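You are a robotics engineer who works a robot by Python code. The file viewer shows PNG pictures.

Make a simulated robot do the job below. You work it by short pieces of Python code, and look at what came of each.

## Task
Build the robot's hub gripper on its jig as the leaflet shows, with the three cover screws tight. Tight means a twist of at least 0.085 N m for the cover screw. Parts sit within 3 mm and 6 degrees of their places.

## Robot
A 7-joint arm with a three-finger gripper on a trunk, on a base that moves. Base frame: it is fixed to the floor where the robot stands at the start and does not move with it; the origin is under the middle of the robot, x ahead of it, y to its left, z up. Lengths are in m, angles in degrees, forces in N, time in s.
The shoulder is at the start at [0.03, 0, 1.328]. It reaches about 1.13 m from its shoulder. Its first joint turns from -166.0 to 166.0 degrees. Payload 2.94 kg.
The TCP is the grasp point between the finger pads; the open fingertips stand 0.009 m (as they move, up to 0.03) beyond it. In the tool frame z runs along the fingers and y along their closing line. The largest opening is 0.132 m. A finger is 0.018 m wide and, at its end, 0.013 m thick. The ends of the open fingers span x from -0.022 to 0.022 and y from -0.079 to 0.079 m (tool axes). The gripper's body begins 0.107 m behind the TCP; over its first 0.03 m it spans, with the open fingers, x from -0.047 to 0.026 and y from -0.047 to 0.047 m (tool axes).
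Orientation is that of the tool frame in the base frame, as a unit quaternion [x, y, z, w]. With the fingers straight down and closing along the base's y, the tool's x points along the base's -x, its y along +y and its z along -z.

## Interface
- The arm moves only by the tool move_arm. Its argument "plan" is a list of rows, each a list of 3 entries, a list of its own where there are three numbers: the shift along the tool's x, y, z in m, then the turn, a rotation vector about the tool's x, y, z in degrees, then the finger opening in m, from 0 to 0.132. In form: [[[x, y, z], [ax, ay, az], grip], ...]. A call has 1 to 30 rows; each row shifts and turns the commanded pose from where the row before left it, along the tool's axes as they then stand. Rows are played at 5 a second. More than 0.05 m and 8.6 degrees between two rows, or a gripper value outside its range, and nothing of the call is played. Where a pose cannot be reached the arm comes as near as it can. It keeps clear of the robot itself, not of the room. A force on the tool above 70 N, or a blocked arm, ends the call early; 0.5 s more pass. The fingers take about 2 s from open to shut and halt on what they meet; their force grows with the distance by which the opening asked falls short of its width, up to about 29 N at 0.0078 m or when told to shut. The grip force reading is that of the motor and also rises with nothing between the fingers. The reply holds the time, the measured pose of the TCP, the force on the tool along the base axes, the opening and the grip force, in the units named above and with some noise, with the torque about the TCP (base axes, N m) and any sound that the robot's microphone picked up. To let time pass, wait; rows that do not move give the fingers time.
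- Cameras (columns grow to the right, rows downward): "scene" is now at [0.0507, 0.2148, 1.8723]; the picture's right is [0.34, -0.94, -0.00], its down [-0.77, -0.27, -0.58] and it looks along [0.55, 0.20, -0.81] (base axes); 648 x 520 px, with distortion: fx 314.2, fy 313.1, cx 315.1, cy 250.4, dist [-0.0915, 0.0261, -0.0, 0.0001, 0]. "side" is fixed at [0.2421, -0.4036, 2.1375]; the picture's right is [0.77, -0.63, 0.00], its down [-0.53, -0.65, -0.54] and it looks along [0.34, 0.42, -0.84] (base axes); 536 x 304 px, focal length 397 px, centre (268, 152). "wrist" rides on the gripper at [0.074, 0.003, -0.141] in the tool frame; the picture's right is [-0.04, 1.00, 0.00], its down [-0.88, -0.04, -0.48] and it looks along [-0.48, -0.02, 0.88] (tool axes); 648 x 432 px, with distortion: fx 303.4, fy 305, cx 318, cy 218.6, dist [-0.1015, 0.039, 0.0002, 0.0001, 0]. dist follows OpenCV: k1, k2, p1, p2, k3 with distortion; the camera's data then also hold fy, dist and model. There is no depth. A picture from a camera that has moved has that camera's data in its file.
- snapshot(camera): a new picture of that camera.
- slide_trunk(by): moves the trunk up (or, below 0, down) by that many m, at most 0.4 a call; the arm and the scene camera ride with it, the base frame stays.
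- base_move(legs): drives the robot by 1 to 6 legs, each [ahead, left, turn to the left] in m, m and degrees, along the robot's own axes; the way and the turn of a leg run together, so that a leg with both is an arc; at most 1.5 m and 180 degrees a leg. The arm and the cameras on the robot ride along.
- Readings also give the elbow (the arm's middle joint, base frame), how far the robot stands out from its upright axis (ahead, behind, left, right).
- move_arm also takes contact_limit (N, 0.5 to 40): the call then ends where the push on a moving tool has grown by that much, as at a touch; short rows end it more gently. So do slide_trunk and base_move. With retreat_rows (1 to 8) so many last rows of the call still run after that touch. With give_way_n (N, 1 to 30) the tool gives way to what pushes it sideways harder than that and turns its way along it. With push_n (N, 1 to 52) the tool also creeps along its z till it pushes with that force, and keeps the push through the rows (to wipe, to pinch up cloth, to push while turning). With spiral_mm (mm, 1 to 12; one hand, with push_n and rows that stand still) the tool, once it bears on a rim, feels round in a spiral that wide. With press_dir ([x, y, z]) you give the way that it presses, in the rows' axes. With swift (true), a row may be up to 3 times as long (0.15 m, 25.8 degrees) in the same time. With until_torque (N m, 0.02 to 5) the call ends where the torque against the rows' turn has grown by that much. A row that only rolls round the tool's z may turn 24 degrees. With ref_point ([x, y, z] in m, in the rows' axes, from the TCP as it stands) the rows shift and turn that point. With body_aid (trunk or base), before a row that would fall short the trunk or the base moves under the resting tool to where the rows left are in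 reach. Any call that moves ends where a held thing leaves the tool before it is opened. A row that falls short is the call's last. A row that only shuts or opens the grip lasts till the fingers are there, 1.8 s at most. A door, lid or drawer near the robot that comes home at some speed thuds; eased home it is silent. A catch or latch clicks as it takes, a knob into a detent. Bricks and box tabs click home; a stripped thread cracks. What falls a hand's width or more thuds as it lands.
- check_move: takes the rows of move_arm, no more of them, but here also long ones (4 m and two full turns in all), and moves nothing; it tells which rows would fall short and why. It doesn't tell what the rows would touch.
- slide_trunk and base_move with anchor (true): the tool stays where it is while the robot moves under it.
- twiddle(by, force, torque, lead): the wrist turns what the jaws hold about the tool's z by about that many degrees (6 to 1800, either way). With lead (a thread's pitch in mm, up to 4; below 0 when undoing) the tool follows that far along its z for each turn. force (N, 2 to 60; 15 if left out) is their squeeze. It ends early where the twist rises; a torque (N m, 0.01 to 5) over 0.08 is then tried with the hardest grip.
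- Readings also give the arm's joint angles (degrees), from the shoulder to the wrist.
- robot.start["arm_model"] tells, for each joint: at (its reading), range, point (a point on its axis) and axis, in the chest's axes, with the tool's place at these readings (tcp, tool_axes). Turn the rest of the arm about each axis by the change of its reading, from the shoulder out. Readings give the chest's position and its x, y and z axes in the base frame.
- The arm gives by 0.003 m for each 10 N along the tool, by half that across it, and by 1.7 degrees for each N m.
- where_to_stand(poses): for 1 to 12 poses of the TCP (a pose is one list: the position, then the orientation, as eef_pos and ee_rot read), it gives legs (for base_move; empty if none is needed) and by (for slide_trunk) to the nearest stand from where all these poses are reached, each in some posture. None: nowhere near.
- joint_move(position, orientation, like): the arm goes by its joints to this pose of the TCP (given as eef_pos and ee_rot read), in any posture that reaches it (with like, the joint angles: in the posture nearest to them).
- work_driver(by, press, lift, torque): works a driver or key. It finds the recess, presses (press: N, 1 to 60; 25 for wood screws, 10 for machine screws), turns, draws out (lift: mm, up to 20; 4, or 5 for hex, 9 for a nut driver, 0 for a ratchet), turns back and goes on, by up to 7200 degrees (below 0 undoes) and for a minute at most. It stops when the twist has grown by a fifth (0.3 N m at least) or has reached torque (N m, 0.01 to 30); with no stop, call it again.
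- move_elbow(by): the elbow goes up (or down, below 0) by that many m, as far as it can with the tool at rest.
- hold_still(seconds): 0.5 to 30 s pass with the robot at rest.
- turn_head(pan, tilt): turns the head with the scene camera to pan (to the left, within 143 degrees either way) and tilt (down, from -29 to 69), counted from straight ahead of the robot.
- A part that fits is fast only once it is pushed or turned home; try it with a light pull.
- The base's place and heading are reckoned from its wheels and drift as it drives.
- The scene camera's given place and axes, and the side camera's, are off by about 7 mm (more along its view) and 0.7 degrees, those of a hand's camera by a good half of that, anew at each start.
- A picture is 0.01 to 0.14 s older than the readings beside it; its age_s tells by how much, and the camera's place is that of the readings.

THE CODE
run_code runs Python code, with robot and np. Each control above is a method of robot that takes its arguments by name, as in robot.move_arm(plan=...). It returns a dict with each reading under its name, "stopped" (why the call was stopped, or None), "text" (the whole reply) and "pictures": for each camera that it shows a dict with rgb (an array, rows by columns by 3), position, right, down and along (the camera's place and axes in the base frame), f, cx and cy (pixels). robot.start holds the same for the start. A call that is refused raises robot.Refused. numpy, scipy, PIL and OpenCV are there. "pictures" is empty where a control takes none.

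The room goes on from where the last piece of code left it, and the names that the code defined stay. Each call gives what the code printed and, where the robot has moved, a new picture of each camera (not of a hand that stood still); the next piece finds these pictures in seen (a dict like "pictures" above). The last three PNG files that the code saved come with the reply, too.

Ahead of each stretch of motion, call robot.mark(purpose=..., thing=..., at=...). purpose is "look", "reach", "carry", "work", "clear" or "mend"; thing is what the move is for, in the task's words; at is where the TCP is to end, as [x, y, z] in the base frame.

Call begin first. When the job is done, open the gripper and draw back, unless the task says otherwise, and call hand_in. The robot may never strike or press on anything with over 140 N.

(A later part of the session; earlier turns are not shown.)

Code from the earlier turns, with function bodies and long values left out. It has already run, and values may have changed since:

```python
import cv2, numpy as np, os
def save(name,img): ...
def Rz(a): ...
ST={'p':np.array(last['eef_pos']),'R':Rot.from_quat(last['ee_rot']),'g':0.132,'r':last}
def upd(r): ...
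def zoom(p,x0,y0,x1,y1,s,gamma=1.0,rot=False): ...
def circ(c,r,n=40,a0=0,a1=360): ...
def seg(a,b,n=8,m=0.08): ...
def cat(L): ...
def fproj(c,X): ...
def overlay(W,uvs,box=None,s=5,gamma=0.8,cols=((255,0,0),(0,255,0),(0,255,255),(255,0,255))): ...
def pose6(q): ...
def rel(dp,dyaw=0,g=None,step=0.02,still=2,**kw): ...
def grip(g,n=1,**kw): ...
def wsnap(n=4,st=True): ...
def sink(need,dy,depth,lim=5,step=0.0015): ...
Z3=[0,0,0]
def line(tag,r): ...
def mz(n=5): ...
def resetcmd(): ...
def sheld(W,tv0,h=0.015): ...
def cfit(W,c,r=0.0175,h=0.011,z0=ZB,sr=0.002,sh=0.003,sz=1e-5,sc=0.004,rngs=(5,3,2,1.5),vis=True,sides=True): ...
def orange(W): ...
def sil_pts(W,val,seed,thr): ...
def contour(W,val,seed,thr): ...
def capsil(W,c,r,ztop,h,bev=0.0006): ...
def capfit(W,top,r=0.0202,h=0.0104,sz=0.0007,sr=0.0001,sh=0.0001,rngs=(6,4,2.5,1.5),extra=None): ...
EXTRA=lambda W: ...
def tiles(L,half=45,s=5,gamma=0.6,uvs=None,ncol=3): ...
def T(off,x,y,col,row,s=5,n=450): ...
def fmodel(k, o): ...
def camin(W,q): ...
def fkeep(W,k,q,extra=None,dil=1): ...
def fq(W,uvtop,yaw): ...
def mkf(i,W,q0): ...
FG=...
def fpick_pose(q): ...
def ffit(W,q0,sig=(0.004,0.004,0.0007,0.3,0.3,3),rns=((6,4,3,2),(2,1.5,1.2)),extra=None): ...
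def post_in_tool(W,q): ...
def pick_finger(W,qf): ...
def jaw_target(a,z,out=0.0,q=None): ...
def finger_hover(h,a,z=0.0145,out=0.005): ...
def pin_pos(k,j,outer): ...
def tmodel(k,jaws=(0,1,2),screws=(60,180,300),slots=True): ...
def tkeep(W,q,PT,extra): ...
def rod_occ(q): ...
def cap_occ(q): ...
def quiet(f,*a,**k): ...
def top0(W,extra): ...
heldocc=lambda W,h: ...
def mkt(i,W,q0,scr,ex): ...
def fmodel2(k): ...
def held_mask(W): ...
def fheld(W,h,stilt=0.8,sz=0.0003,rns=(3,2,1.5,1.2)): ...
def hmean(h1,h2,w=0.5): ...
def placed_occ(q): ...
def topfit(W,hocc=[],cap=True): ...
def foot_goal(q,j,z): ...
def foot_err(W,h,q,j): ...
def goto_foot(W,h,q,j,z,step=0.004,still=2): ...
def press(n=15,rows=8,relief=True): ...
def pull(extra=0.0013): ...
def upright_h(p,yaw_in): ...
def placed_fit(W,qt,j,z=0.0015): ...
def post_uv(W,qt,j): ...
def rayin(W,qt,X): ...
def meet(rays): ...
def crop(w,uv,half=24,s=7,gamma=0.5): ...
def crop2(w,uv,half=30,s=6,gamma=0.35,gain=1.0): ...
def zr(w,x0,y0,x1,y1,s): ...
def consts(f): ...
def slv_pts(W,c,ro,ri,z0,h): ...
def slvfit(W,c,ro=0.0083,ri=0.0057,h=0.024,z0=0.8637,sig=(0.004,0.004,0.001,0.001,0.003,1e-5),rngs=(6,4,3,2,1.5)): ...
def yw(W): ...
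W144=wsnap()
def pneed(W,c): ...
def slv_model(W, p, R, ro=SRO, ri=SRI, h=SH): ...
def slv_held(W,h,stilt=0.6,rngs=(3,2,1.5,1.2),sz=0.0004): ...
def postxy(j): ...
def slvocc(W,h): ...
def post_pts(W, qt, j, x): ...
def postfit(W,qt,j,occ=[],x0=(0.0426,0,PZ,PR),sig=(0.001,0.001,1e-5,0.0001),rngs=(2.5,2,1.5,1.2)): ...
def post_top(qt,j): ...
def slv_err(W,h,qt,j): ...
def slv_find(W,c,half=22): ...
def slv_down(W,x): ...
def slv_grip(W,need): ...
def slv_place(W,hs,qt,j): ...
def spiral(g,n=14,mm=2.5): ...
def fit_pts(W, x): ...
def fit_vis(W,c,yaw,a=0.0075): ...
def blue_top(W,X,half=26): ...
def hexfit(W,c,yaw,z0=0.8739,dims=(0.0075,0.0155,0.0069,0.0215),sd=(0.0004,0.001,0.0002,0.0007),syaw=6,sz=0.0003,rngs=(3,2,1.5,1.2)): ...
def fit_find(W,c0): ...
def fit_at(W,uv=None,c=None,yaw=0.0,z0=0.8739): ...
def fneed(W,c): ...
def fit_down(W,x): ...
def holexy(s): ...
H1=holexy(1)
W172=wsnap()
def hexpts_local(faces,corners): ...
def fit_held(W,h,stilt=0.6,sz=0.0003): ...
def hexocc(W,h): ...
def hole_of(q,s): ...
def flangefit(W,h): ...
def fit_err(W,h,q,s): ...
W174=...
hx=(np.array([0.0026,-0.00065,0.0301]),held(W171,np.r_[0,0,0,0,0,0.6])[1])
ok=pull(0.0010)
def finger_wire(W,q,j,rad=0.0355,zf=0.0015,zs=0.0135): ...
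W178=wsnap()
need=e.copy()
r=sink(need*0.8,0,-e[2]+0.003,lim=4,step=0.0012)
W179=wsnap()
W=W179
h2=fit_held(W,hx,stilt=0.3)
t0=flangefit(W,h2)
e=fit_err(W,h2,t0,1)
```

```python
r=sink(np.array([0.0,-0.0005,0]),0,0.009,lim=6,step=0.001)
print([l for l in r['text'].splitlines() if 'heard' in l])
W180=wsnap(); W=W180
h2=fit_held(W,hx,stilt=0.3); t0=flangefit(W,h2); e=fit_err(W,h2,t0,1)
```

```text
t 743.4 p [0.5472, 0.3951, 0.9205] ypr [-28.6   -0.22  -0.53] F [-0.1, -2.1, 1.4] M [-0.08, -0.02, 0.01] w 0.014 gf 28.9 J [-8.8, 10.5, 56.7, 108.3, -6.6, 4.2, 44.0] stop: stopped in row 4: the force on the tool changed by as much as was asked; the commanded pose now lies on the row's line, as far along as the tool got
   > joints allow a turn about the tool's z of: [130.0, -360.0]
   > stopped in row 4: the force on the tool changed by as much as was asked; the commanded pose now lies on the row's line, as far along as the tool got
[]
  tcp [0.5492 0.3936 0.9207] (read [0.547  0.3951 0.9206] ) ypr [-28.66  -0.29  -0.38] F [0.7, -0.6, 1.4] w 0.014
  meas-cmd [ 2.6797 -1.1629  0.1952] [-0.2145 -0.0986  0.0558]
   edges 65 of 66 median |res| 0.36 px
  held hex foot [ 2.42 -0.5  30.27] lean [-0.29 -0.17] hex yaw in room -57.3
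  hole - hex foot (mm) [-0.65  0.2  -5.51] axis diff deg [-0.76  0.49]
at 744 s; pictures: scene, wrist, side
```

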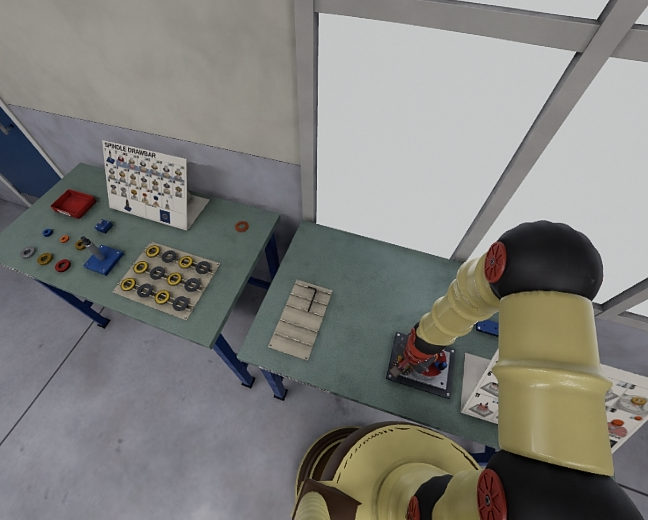

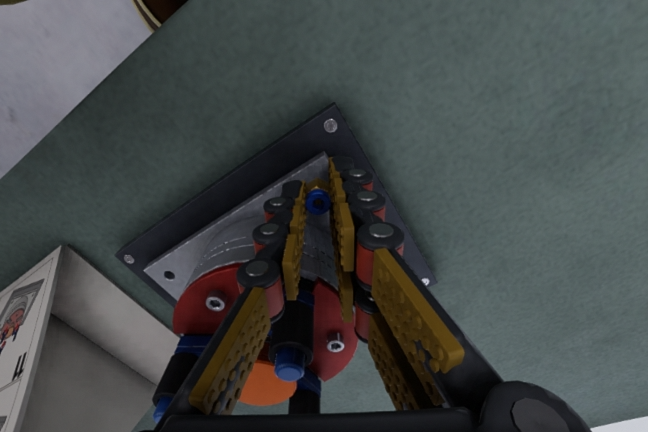

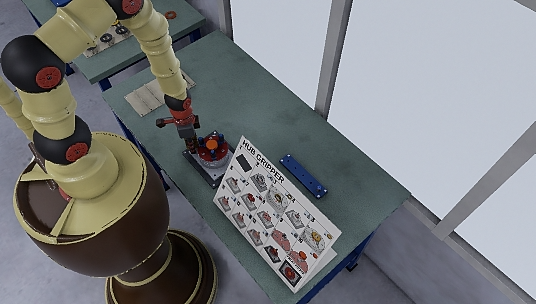

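```python
robot.mark(purpose='work',thing='fitting',at=[H1[0],H1[1],0.9146])
d=ST['R'].inv().apply([0,-0.0004,0]); d[2]=0
r=robot.move_arm(plan=[[list(d),Z3,0.003]]*2+[[Z3,Z3,0.003]]*8,push_n=19); upd(r); line('press',r)
print([l for l in r['text'].splitlines() if 'heard' in l or 'mean' in l]); resetcmd()
W181=wsnap(); W=W181
h2=fit_held(W,hx,stilt=0.3); t0=flangefit(W,h2); e=fit_err(W,h2,t0,1)
```

```text
press t 746.1 p [0.5466, 0.393, 0.9129] yaw -28.6 F [-0.3, -2.4, 19.0] M [-0.03, 0.04, 0.0] w 0.014 gf 29.1 None 
['mean force: [0.66, -2.01, 16.16]', 'heard: snap']
  tcp [0.5485 0.394  0.9145] (read [0.5466 0.393  0.9129] ) ypr [-28.7   -0.32  -0.42] F [0.0, -2.0, 19.0] w 0.014
  meas-cmd [1.8971 0.9846 1.646 ] [ 0.0301  0.0424 -0.0944]
   edges 65 of 66 median |res| 0.32 px
  held hex foot [ 2.45 -0.73 30.2 ] lean [-0.16 -0.11] hex yaw in room -60.3
  hole - hex foot (mm) [-0.66  0.73  1.02] axis diff deg [-0.7  0.4]
at 747 s; pictures: scene, wrist, side
```

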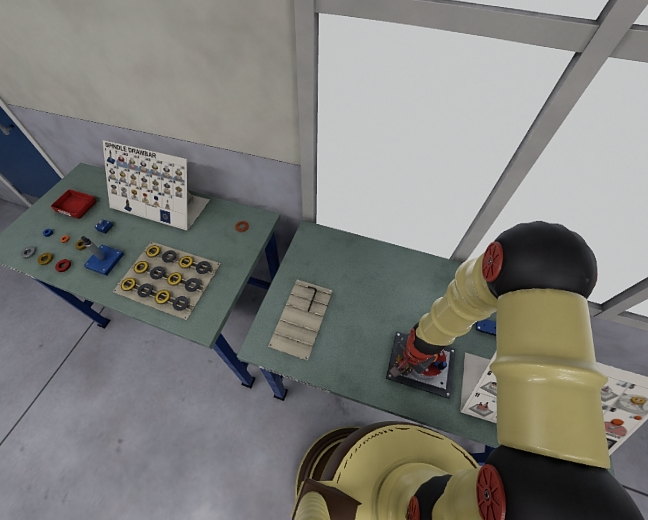

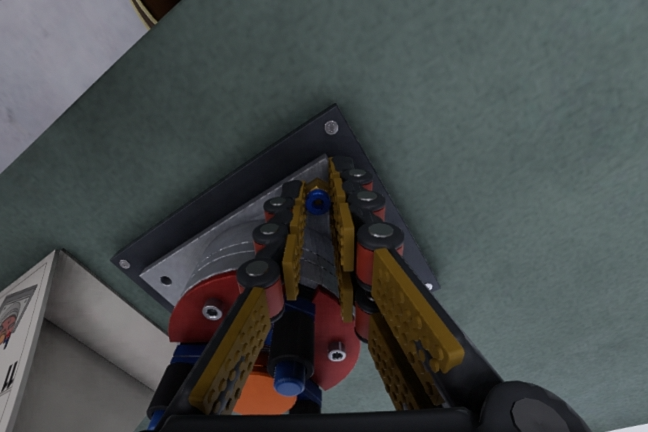

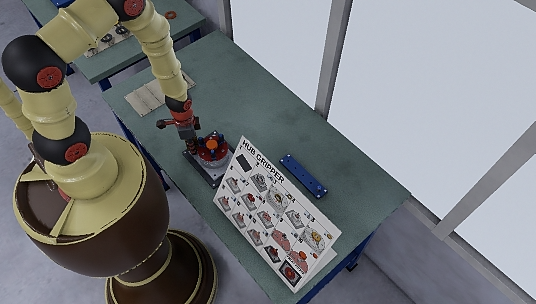

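```python
def softpull(g,target=-2.8,k=0.00031,lat=None):
    r=ST['r']; fz=r['force'][2]; z0=r['eef_pos'][2]
    d=np.array([0,0,-(max(fz,0))*k*0.92])
    if lat is not None: d[:2]=ST['R'].inv().apply(lat)[:2]
    for i in range(5):
        n=2 if i==0 else 1
        r=robot.move_arm(plan=[[list(d/n),Z3,g]]*n+[[Z3,Z3,g]]*3); upd(r)
        m=r.get('mean_force',r['force']); heard=[l for l in r['text'].splitlines() if 'heard' in l]
        print('  step',i,np.round(d*1000,2),'mean',m,'rose %.1f'%((r['eef_pos'][2]-z0)*1000),heard)
        if heard: resetcmd(); return False
        if m[2]<=target+0.7: resetcmd(); return True
        d=np.array([0,0,-min((m[2]-target)*k*0.85,0.0009)])
    resetcmd(); return False
print([k for k in ST['r'].keys() if 'force' in k])
ok=softpull(0.003,lat=[0,-0.0002,0]); print('holds',ok)
```

```text
['force', 'mean force', 'gripper_force']
  step 0 [-0.1  -0.18 -5.42] mean [2.7, -2.1, 0.6] rose 0.0 []
  step 1 [ 0.   0.  -0.9] mean [1.8, -1.4, -0.2] rose 0.0 []
  step 2 [ 0.    0.   -0.69] mean [2.3, -0.8, 0.6] rose 2.7 ['heard: pop']
holds False
at 750 s; pictures: scene, wrist, side
```

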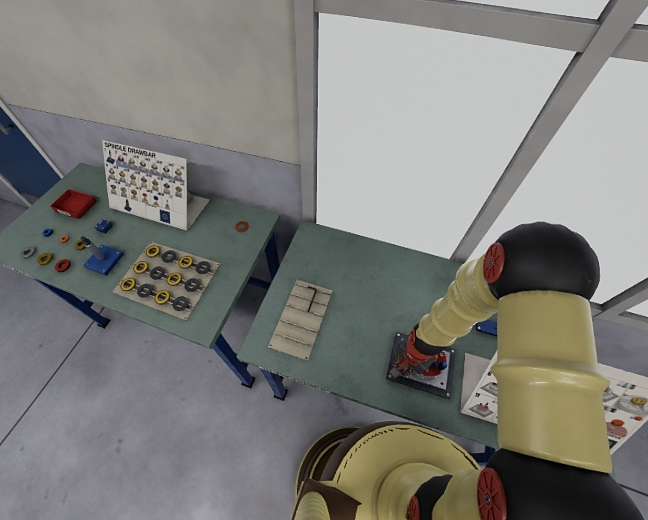

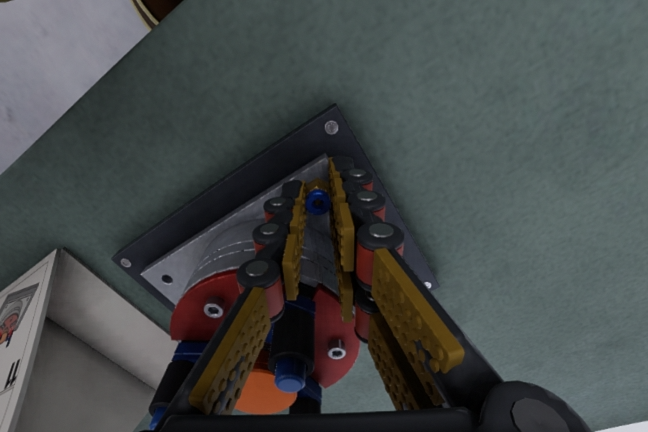

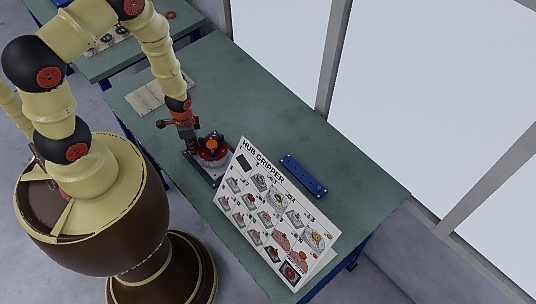

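```python
robot.mark(purpose='mend',thing='fitting',at=[H1[0],H1[1],0.9146])
EB=np.array([-0.00062,0.0007,0])
_=quiet(wsnap)
r=rel([0.0003,-0.0002,0.0068],0,step=0.003,still=2)
W182=wsnap(); W=W182
h2=fit_held(W,hx,stilt=0.3); t0=flangefit(W,h2); e=fit_err(W,h2,t0,1)
need=e-EB; need[2]=0
r=sink(need*0.8,0,-e[2]+0.002,lim=3,step=0.0012)
print([l for l in r['text'].splitlines() if 'heard' in l])
W183=wsnap(); W=W183
h2=fit_held(W,hx,stilt=0.3); t0=flangefit(W,h2); e=fit_err(W,h2,t0,1)
save('a.png',np.hstack([zoom(W182,280,140,360,230,7,0.5),zoom(W183,280,140,360,230,7,0.5)]))
```

```text
t 751.1 p [0.5457, 0.392, 0.9223] ypr [-28.6   -0.25  -0.42] F [0.7, -0.2, 0.9] M [0.0, 0.01, -0.03] w 0.014 gf 28.9 J [-8.4, 10.6, 56.1, 109.0, -5.3, 3.9, 42.3] stop: None
   > mean force: [0.19, 0.42, 0.31]
   > joints allow a turn about the tool's z of: [130.0, -360.0]
  tcp [0.5473 0.392  0.9204] (read [0.5466 0.393  0.9204] ) ypr [-28.52  -0.18  -0.41] F [-0.3, 0.3, -0.7] w 0.014
  meas-cmd [-0.3024 -1.4134 -2.0131] [0.0331 0.1804 0.0856]
   edges 64 of 66 median |res| 0.37 px
  held hex foot [ 2.34 -0.5  30.24] lean [-0.18 -0.1 ] hex yaw in room -59.4
  hole - hex foot (mm) [-0.08  1.66 -6.32] axis diff deg [-0.6  0.4]
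t 754.9 p [0.5475, 0.3946, 0.9146] ypr [-28.6   -0.22  -0.53] F [0.9, -2.3, 0.5] M [-0.05, -0.02, 0.01] w 0.014 gf 29.0 J [-8.7, 10.8, 57.6, 107.5, -7.0, 3.8, 44.3] stop: stopped in row 8: the force on the tool changed by as much as was asked; the commanded pose now lies on the row's line, as far along as the tool got
   > joints allow a turn about the tool's z of: [130.0, -360.0]
   > stopped in row 8: the force on the tool changed by as much as was asked; the commanded pose now lies on the row's line, as far along as the tool got
[]
  tcp [0.5473 0.3941 0.9154] (read [0.5475 0.3946 0.9146] ) ypr [-28.55  -0.26  -0.36] F [0.6, -1.5, 1.0] w 0.014
  meas-cmd [-0.7928 -0.085   0.8393] [0.0877 0.102  0.0492]
   edges 61 of 66 median |res| 0.20 px
  held hex foot [ 2.42 -0.71 30.21] lean [-0.14 -0.17] hex yaw in room -56.7
  hole - hex foot (mm) [-0.44  0.44 -0.37] axis diff deg [-0.6   0.39]
at 755 s; pictures: scene, wrist, side, a.png
```

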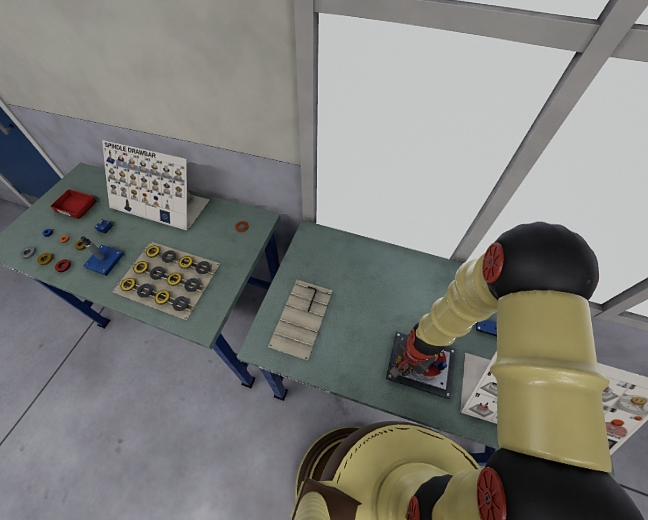

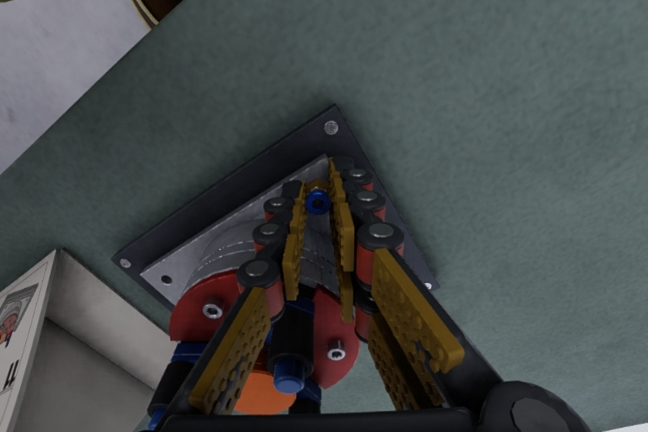

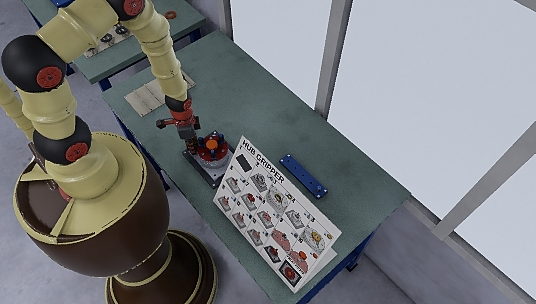

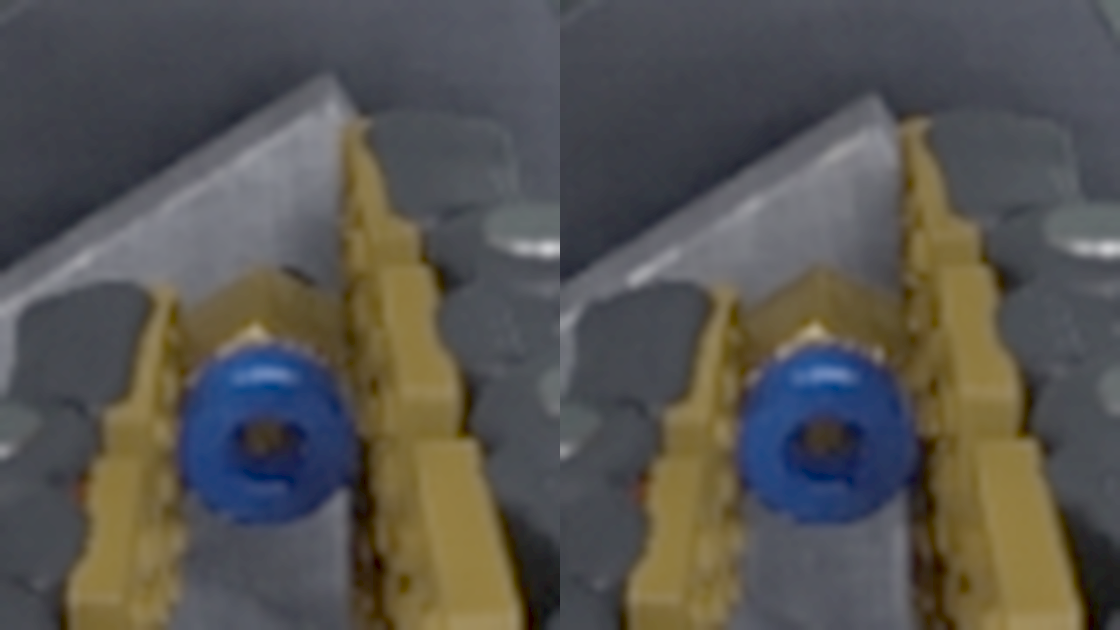

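```python
robot.mark(purpose='work',thing='fitting',at=[H1[0],H1[1],0.9135])
def pushto(g,n,rows=5):
    r=ST['r']; m=np.array(r.get('mean force',r['force']),float)
    d=ST['R'].inv().apply([m[0]*0.00015,m[1]*0.00015,0]); d[2]=0
    r=robot.move_arm(plan=[[list(d),Z3,g]]+[[Z3,Z3,g]]*(rows-1),push_n=n); upd(r); line('push %g'%n,r)
    h=[l for l in r['text'].splitlines() if 'heard' in l]; print('   ',r.get('mean force'),h); resetcmd(); return h
for n in (4,8,14):
    h=pushto(0.003,n)
    if h: break
W184=wsnap(); W=W184
h2=fit_held(W,hx,stilt=0.3); t0=flangefit(W,h2); e=fit_err(W,h2,t0,1)
```

```text
push 4 t 756.6 p [0.5474, 0.3945, 0.9144] yaw -28.6 F [1.1, -1.4, 2.9] M [-0.04, -0.03, 0.05] w 0.014 gf 29.1 None 
    [1.81, -1.86, 2.79] []
push 8 t 757.9 p [0.5485, 0.3935, 0.9142] yaw -28.6 F [0.1, 1.5, 6.4] M [0.1, 0.0, -0.04] w 0.014 gf 29.0 None 
    [0.2, 1.55, 6.42] ['heard: snap']
  tcp [0.5475 0.3931 0.9138] (read [0.5485 0.3935 0.9142] ) ypr [-28.69  -0.35  -0.26] F [0.4, 1.2, 7.8] w 0.014
  meas-cmd [-1.0222 -0.4146 -0.4285] [ 0.0521 -0.0714 -0.088 ]
   edges 65 of 66 median |res| 0.26 px
  held hex foot [ 2.43 -0.67 30.18] lean [-0.12 -0.09] hex yaw in room -59.5
  hole - hex foot (mm) [-0.64  0.65  0.89] axis diff deg [-0.71  0.21]
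at 758 s; pictures: scene, wrist, side
```

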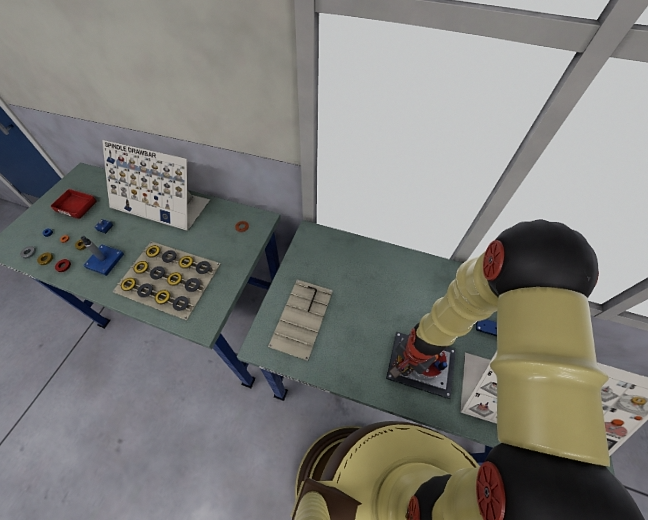

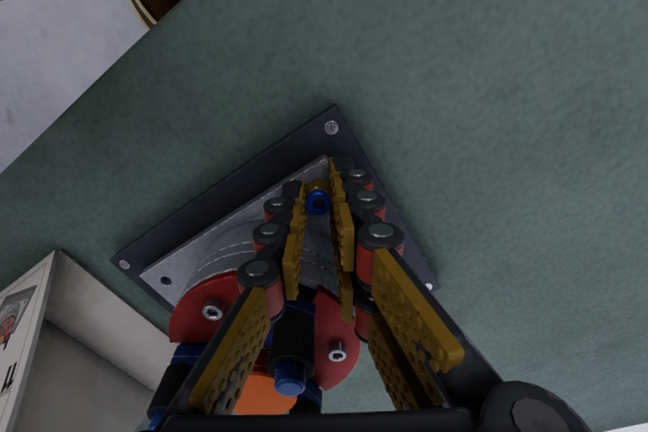

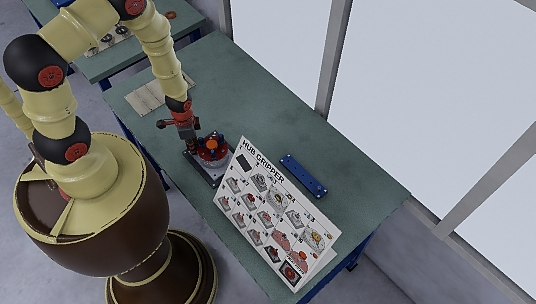

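```python
def gentle(g,want=1.2):
    r=ST['r']; m=np.array(r.get('mean force',r['force']),float); fz=max(m[2],r['force'][2])
    d=ST['R'].inv().apply([m[0]*0.00008,m[1]*0.00008,0]); d[2]=-max(fz-2.0,0)*0.00028
    r=robot.move_arm(plan=[[list(d/2),Z3,g]]*2+[[Z3,Z3,g]]*4); upd(r)
    m=np.array(r['mean force']); h=[l for l in r['text'].splitlines() if 'heard' in l]; print('  eased',m,r['eef_pos'],h)
    if h: resetcmd(); return False
    if m[2]<-0.9: resetcmd(); return True
    n=min(int(np.ceil((m[2]+want+1.5)*0.00033/0.00015)),26)
    r=robot.move_arm(plan=[[[0,0,-0.00015],Z3,g]]*n,contact_limit=float(max(m[2]+want,0.8))); upd(r)
    h=[l for l in r['text'].splitlines() if 'heard' in l]; print('  pulled',n,r['force'],r['eef_pos'],r['stopped'],h)
    resetcmd(); return (not h)
ok=gentle(0.003); print('no pop',ok)
print('mean fz',mz(5))
W185=wsnap(); W=W185
h2=fit_held(W,hx,stilt=0.3); t0=flangefit(W,h2); e=fit_err(W,h2,t0,1)
```

```text
eased [-0.04  2.22  4.37] [0.5485, 0.3935, 0.9142] []
  pulled 16 [2.3, 1.8, -1.1] [0.5482, 0.3933, 0.9144] None ['heard: pop']
no pop False
Mz [ 0.03  0.03  0.02 -0.01  0.01] mean 0.016 F [2.6 0.4 0.6] w 0.014 gf 29.1 t 764.5
mean fz 0.016
  tcp [0.5476 0.3931 0.9151] (read [0.5477 0.3929 0.9148] ) ypr [-28.72  -0.38  -0.33] F [3.1, 0.6, 1.7] w 0.014
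  meas-cmd [-0.5548 -0.2322  0.6635] [-0.1058  0.032  -0.1186]
   edges 64 of 66 median |res| 0.28 px
  held hex foot [ 2.52 -0.41 30.18] lean [ 0.05 -0.12] hex yaw in room -59.0
  hole - hex foot (mm) [-0.35  0.41 -0.28] axis diff deg [-0.59  0.23]
at 765 s; pictures: scene, wrist, side
```

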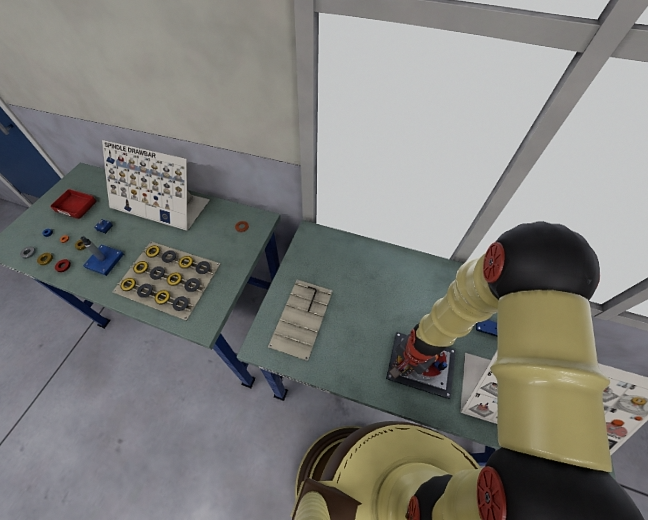

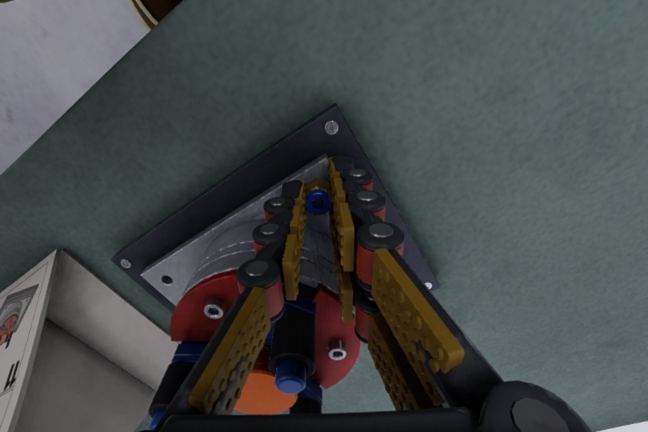

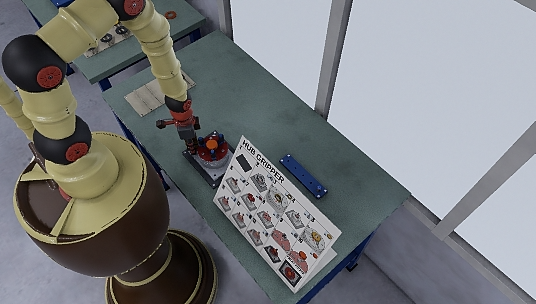

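```python
robot.mark(purpose='mend',thing='fitting',at=[H1[0],H1[1],0.9135])
r=rel([0.0004,0.0001,0.0068],0,step=0.003,still=2)
W186=wsnap(); W=W186
h2=fit_held(W,hx,stilt=0.3); t0=flangefit(W,h2); e=fit_err(W,h2,t0,1)
need=e-EB; need[2]=0
r=sink(need*0.8,0,-e[2]+0.002,lim=3,step=0.0012)
W187=wsnap(); W=W187
h2=fit_held(W,hx,stilt=0.3); t0=flangefit(W,h2); e=fit_err(W,h2,t0,1)
if e[2]>-0.0062:
    robot.mark(purpose='work',thing='fitting',at=[H1[0],H1[1],0.9135])
    h=pushto(0.003,26,rows=10)
    W188=wsnap(); W=W188
    h2=fit_held(W,hx,stilt=0.3); t0=flangefit(W,h2); e=fit_err(W,h2,t0,1)
```

```text
t 766.2 p [0.5482, 0.3934, 0.9221] ypr [-28.6   -0.33  -0.56] F [0.0, -0.2, 0.7] M [-0.02, 0.02, 0.02] w 0.014 gf 28.6 J [-8.7, 10.5, 56.2, 108.8, -5.3, 4.2, 42.5] stop: None
   > mean force: [-0.42, 0.22, -0.29]
   > joints allow a turn about the tool's z of: [130.0, -360.0]
  tcp [0.5486 0.3938 0.9231] (read [0.5487 0.393  0.9226] ) ypr [-28.57  -0.13  -0.5 ] F [0.5, -0.3, -0.2] w 0.014
  meas-cmd [0.0385 0.4315 1.8958] [-0.2784  0.2838  0.0336]
   edges 66 of 66 median |res| 0.28 px
  held hex foot [ 2.42 -0.73 30.2 ] lean [-0.04 -0.13] hex yaw in room -59.0
  hole - hex foot (mm) [-1.05  0.4  -7.39] axis diff deg [-0.42  0.44]
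t 769.4 p [0.5467, 0.3945, 0.9151] ypr [-28.49  -0.39  -0.34] F [0.6, 2.6, 0.2] M [0.08, 0.0, 0.01] w 0.014 gf 29.2 J [-8.4, 11.4, 56.7, 108.2, -5.2, 3.2, 42.2] stop: stopped in row 8: the force on the tool changed by as much as was asked; the commanded pose now lies on the row's line, as far along as the tool got
   > joints allow a turn about the tool's z of: [130.0, -360.0]
   > stopped in row 8: the force on the tool changed by as much as was asked; the commanded pose now lies on the row's line, as far along as the tool got
  tcp [0.5476 0.3936 0.9158] (read [0.5467 0.3945 0.9152] ) ypr [-28.63  -0.31  -0.29] F [1.2, 1.4, 0.4] w 0.014
  meas-cmd [-0.6702  0.3589  0.6585] [-0.0701  0.1031 -0.0309]
   edges 63 of 66 median |res| 0.30 px
  held hex foot [ 2.53 -0.39 30.16] lean [-0.01 -0.12] hex yaw in room -58.1
  hole - hex foot (mm) [-0.6   0.7  -0.16] axis diff deg [-0.57  0.21]
push 26 t 772.0 p [0.5474, 0.394, 0.9101] yaw -28.6 F [0.5, -1.0, 26.7] M [0.07, 0.06, -0.05] w 0.014 gf 28.8 None 
    [-0.38, 1.11, 22.5] ['heard: snap']
  tcp [0.5483 0.3927 0.9109] (read [0.5474 0.394  0.9101] ) ypr [-28.82  -0.24  -0.42] F [-0.7, -1.0, 27.1] w 0.014
  meas-cmd [ 0.9336 -1.2703  0.7673] [-0.1143  0.0324 -0.221 ]
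   edges 63 of 66 median |res| 0.25 px
  held hex foot [ 1.09 -0.71 29.92] lean [ 0.18 -0.24] hex yaw in room -57.2
  hole - hex foot (mm) [-1.92  1.53  4.64] axis diff deg [-0.28  0.35]
at 773 s; pictures: scene, wrist, side
```

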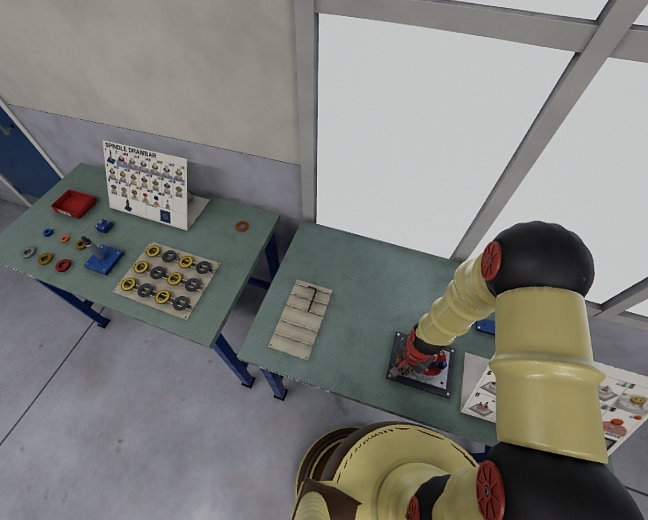

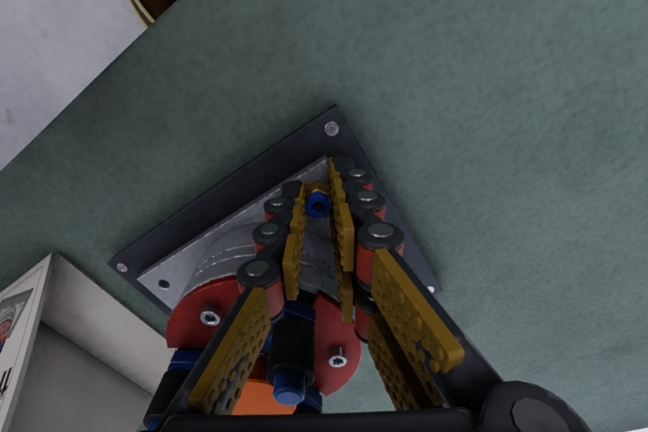

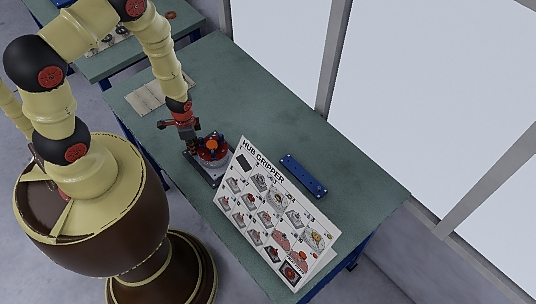

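```python
hx=(hx[0]+[0,0,-0.0037],hx[1])
h2=fit_held(W,hx,stilt=0.3); t0=flangefit(W,h2); e=fit_err(W,h2,t0,1)
save('a.png',np.hstack([zoom(W184,280,110,360,230,7,0.5),zoom(W188,280,110,360,230,7,0.5)]))
def gentle(g,want=-0.9,nmax=9):
    r=ST['r']; m=np.array(r['force'],float)
    for i in range(nmax):
        dz=max((m[2]-1.5)*0.00027,0.00022)
        d=ST['R'].inv().apply([m[0]*0.00007,m[1]*0.00007,0])*(i>0); d[2]=-dz
        n=2 if dz>0.003 else 1
        r=robot.move_arm(plan=[[list(d/n),Z3,g]]*n+[[Z3,Z3,g]]*4); upd(r)
        m=np.array(r['mean force']); h=[l for l in r['text'].splitlines() if 'heard' in l]; print('  up %.2f'%(dz*1000),m,r['eef_pos'],h)
        if h: resetcmd(); return False
        if m[2]<want: resetcmd(); return True
    resetcmd(); return None
ok=gentle(0.003); print('holds',ok)
```

```text
edges 59 of 63 median |res| 0.22 px
  held hex foot [ 2.53 -0.63 26.51] lean [-0.17 -0.21] hex yaw in room -57.3
  hole - hex foot (mm) [-0.72  0.75  1.23] axis diff deg [-0.6  0.5]
  up 6.91 [ 2.18 -1.39  4.03] [0.5473, 0.394, 0.9101] []
  up 0.68 [ 1.98 -1.05  0.93] [0.547, 0.3941, 0.9101] ['heard: pop']
holds False
at 775 s; pictures: scene, wrist, side, a.png
```

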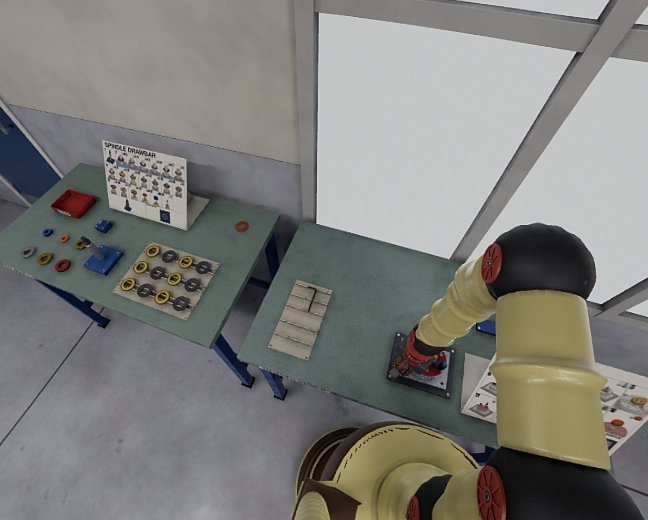

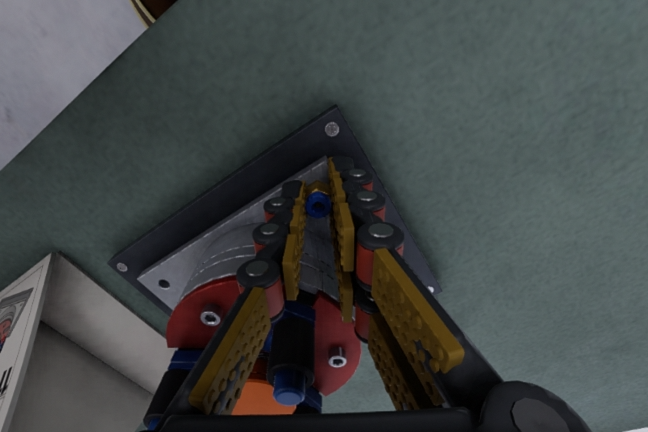

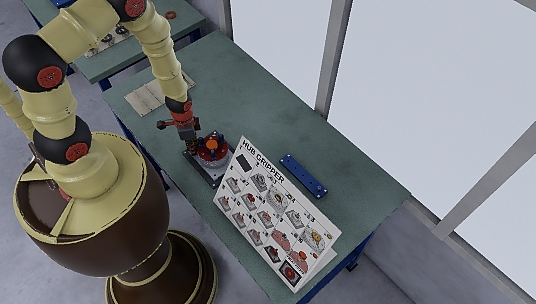

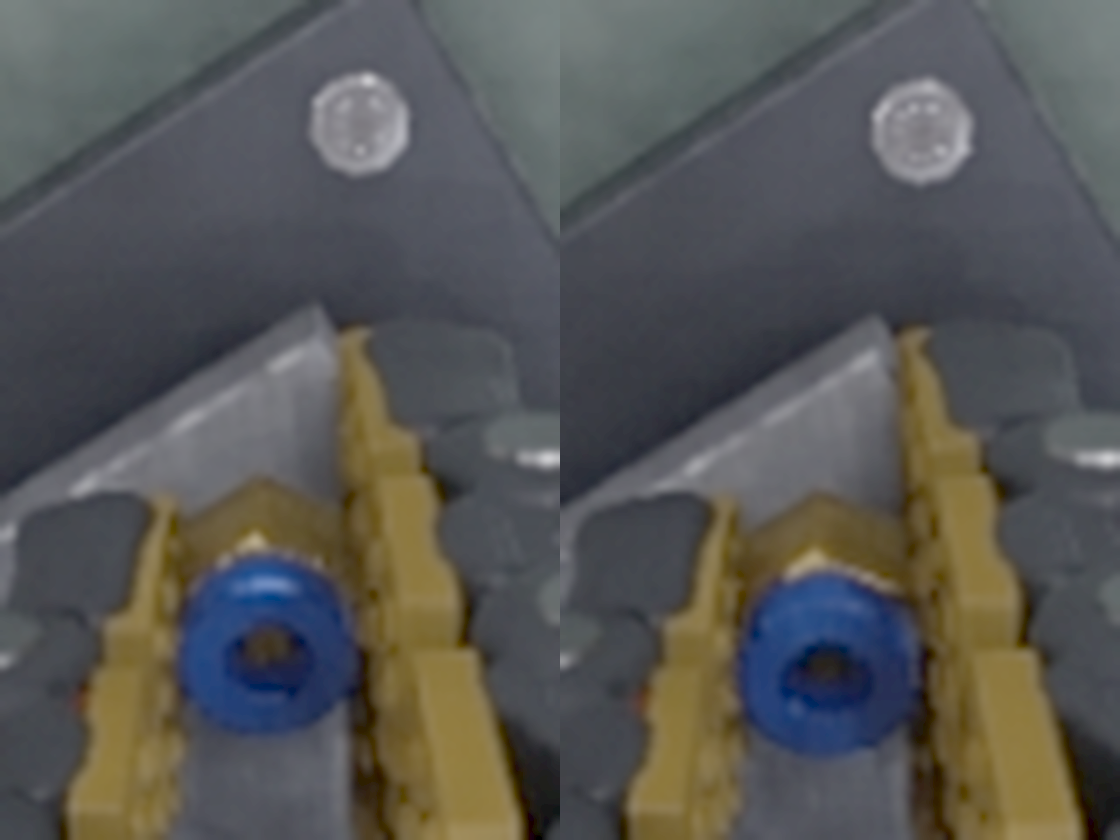

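```python
robot.mark(purpose='mend',thing='fitting',at=[H1[0],H1[1],0.910])
_=quiet(wsnap)
r=rel([0.0003,-0.0001,0.0080],0,step=0.003,still=2)
W189=wsnap(); W=W189
h2=fit_held(W,hx,stilt=0.3); t0=flangefit(W,h2); e=fit_err(W,h2,t0,1)
need=e-EB; need[2]=0
r=sink(need*0.8,0,-e[2]+0.002,lim=3,step=0.0012)
print([l for l in r['text'].splitlines() if 'heard' in l])
W190=wsnap(); W=W190
h2=fit_held(W,hx,stilt=0.3); t0=flangefit(W,h2); e=fit_err(W,h2,t0,1)
if e[2]>-0.0058:
    robot.mark(purpose='work',thing='fitting',at=[H1[0],H1[1],0.910])
    h=pushto(0.003,10,rows=7)
    W191=wsnap(); W=W191
    h2=fit_held(W,hx,stilt=0.3); t0=flangefit(W,h2); e=fit_err(W,h2,t0,1)
```

```text
t 776.7 p [0.5482, 0.3939, 0.9188] ypr [-28.6   -0.28  -0.31] F [-0.2, 0.4, 0.1] M [-0.03, 0.02, -0.01] w 0.014 gf 28.7 J [-8.6, 10.8, 56.8, 108.1, -5.4, 3.9, 42.6] stop: None
   > mean force: [0.15, -0.05, 0.16]
   > joints allow a turn about the tool's z of: [130.0, -360.0]
  tcp [0.548  0.3944 0.9187] (read [0.548  0.3939 0.9188] ) ypr [-28.59  -0.18  -0.42] F [0.6, -0.3, -0.7] w 0.014
  meas-cmd [0.7662 0.4003 0.594 ] [-0.0811  0.2044  0.006 ]
   edges 61 of 63 median |res| 0.29 px
  held hex foot [ 2.43 -0.8  26.53] lean [-0.26 -0.17] hex yaw in room -57.8
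  hole - hex foot (mm) [-0.46  0.36 -6.9 ] axis diff deg [-0.64  0.5 ]
t 779.4 p [0.5476, 0.3935, 0.9116] ypr [-28.6   -0.39  -0.34] F [0.8, 1.3, -0.3] M [0.04, -0.02, 0.01] w 0.014 gf 28.5 J [-8.4, 11.5, 57.5, 107.4, -5.9, 3.1, 42.8] stop: stopped in row 9: the force on the tool changed by as much as was asked; the commanded pose now lies on the row's line, as far along as the tool got
   > joints allow a turn about the tool's z of: [130.0, -360.0]
   > stopped in row 9: the force on the tool changed by as much as was asked; the commanded pose now lies on the row's line, as far along as the tool got
[]
  tcp [0.5477 0.3923 0.9128] (read [0.5474 0.3936 0.9115] ) ypr [-28.73  -0.23  -0.33] F [2.6, -0.7, 1.6] w 0.014
  meas-cmd [ 0.2383 -1.4663  1.1895] [ 0.0098  0.1545 -0.1261]
   edges 62 of 63 median |res| 0.28 px
  held hex foot [ 2.52 -0.6  26.5 ] lean [-0.19 -0.15] hex yaw in room -56.3
  hole - hex foot (mm) [-0.45  0.89 -0.17] axis diff deg [-0.63  0.37]
push 10 t 781.5 p [0.5488, 0.3942, 0.9095] yaw -28.6 F [1.2, -0.7, 7.3] M [0.01, -0.01, -0.03] w 0.014 gf 29.0 None 
    [1.1, -0.47, 9.04] []
  tcp [0.5485 0.3937 0.9101] (read [0.5488 0.3942 0.9095] ) ypr [-28.54  -0.23  -0.32] F [0.7, -1.2, 7.1] w 0.014
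  meas-cmd [-0.3032 -0.5107  0.5863] [0.014  0.1546 0.058 ]
   edges 62 of 63 median |res| 0.31 px
  held hex foot [ 2.55 -0.51 26.46] lean [-0.09 -0.04] hex yaw in room -59.7
  hole - hex foot (mm) [-0.69  0.54  0.98] axis diff deg [-0.6   0.21]
at 782 s; pictures: scene, wrist, side
```

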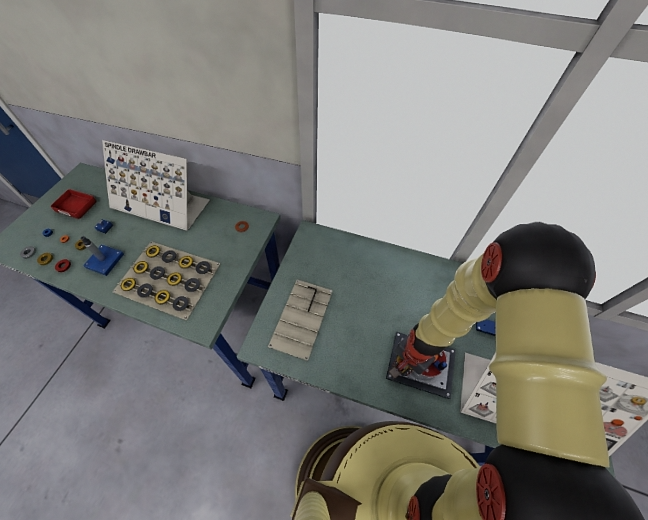

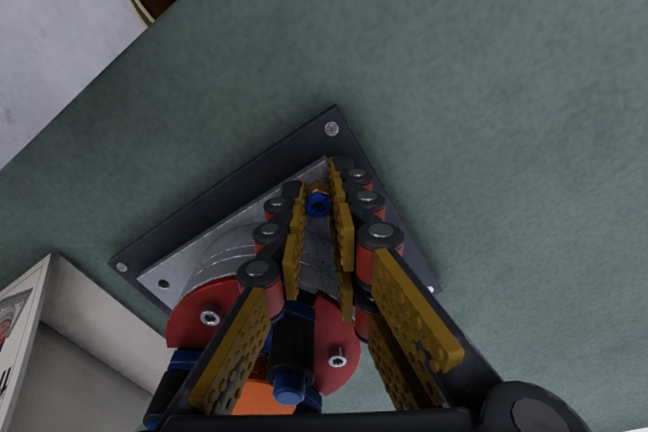

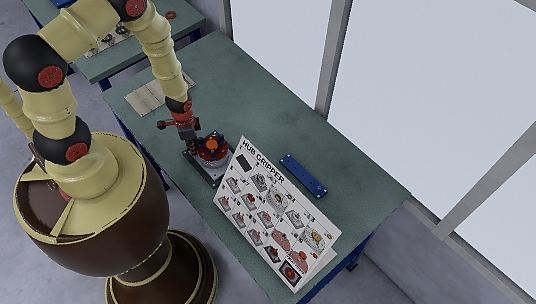

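```python
robot.mark(purpose='mend',thing='fitting',at=[H1[0],H1[1],0.9140])
r=robot.move_arm(plan=[[[0,0,-0.002],Z3,0.003],[Z3,Z3,0.020],[[0,0,-0.0045],Z3,0.020],[Z3,Z3,0.020],[Z3,Z3,0.020]]); upd(r); line('open',r); resetcmd()
print([l for l in r['text'].splitlines() if 'heard' in l])
W192=wsnap(); W=W192; ST['g']=0.020
t0=flangefit(W,(hx[0]+[0,0,0.004],hx[1])); hz=hole_of(t0,1)
x=fit_at(W,c=hz[:2],yaw=1.5,z0=hz[2]-0.001); need=fneed(W,x); print('need',need*1000,'tip over flange',(W['tp'][2]-0.0253-hz[2]+0.001)*1000)
```

```text
open t 783.5 p [0.5478, 0.3944, 0.9135] yaw -28.7 F [0.7, -0.7, -0.6] M [0.0, 0.0, 0.01] w 0.0195 gf 0.1 None 
[]
  tcp [0.5471 0.3941 0.9129] (read [0.5483 0.3943 0.9136] ) ypr [-28.69  -0.13  -0.48] F [1.0, -0.1, -0.2] w 0.0195
  meas-cmd [-0.6603 -0.2692 -0.6226] [-0.0651  0.1215  0.0241]
   edges 81 of 83 median |res| 0.16 px
  fitting xy [0.5453 0.3942] yaw 5.5 z0 0.8834 dims [ 6.9  13.37  6.93 19.83]
need [ 0.4342 -0.4653  0.    ] tip over flange 4.059973151171791
at 785 s; pictures: scene, wrist, side, a.png
```

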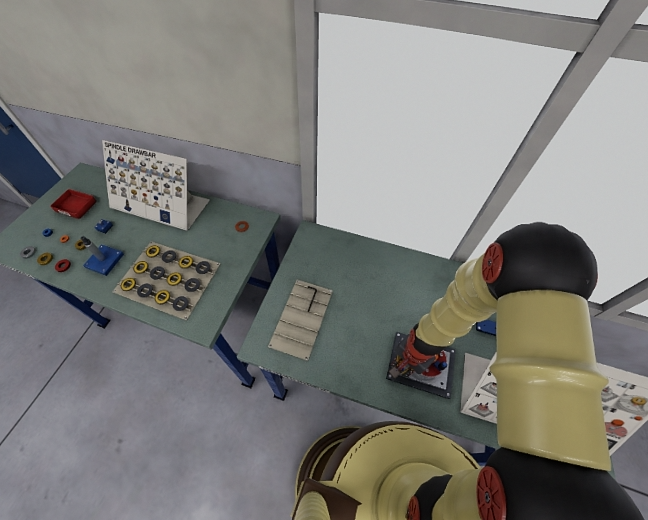

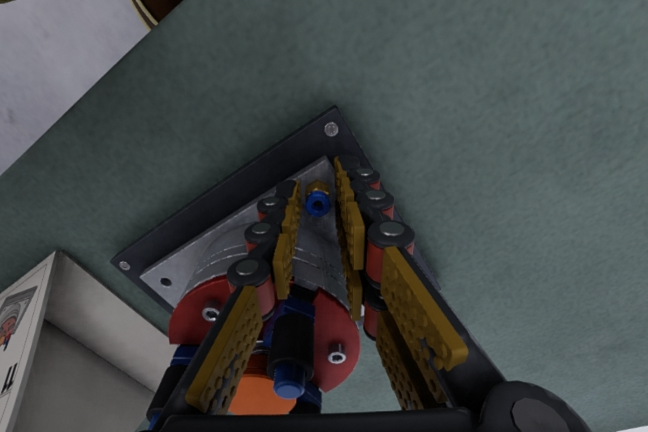

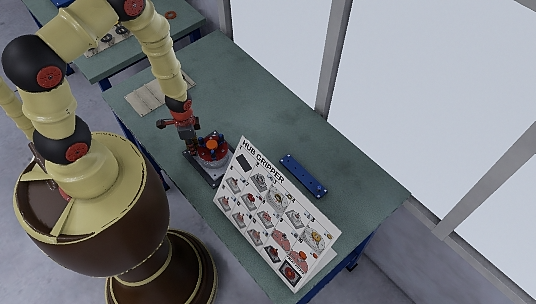

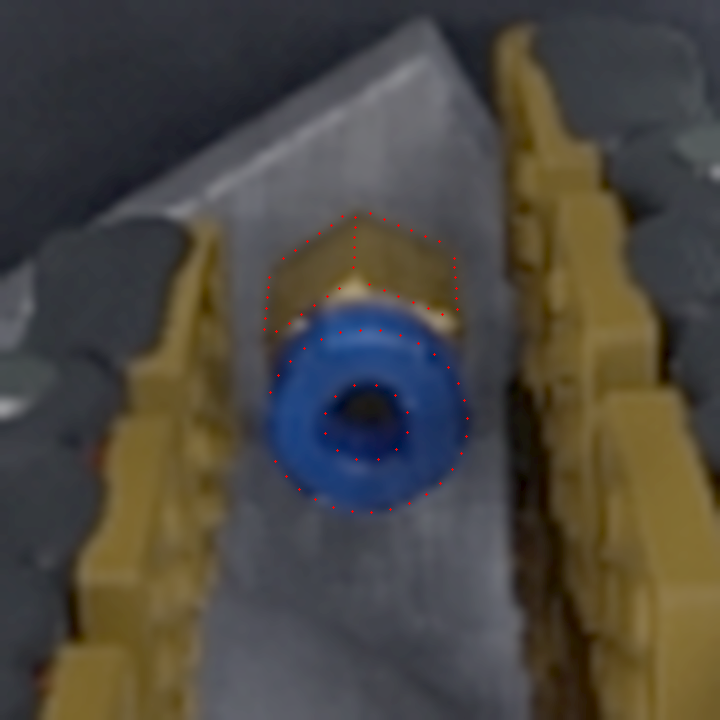

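```python
r=grip(0.003,2)
robot.mark(purpose='work',thing='fitting',at=[H1[0],H1[1],0.913])
h=pushto(0.003,12,rows=7)
W193=wsnap(); W=W193
hx=(np.array([0.0025,-0.0006,0.0295]),hx[1])
h2=fit_held(W,hx,stilt=0.3); t0=flangefit(W,h2); e=fit_err(W,h2,t0,1)
```

```text
t 785.7 p [0.5471, 0.3949, 0.9133] ypr [-28.71  -0.11  -0.5 ] F [-0.2, -0.1, -0.2] M [-0.04, 0.02, 0.02] w 0.0138 gf 26.8 J [-8.7, 10.9, 57.8, 107.1, -6.5, 3.9, 43.9] stop: None
   > mean force: [-0.1, -0.18, 0.07]
   > joints allow a turn about the tool's z of: [130.0, -360.0]
push 12 t 787.3 p [0.5471, 0.3945, 0.9132] yaw -28.8 F [-2.2, -2.5, 13.3] M [0.0, 0.08, -0.07] w 0.0138 gf 26.7 None 
    [-2.14, -2.1, 11.51] ['heard: snap']
  tcp [0.5481 0.3931 0.9138] (read [0.5471 0.3945 0.9132] ) ypr [-28.79   0.    -0.44] F [-2.0, -2.9, 13.2] w 0.0138
  meas-cmd [ 0.9555 -1.3734  0.6021] [0.0338 0.0004 0.0347]
   edges 62 of 64 median |res| 0.29 px
  held hex foot [ 2.09 -0.68 29.6 ] lean [-0.11 -0.1 ] hex yaw in room -56.9
  hole - hex foot (mm) [-0.57  0.62  0.87] axis diff deg [-0.35  0.39]
at 788 s; pictures: scene, wrist, side
```

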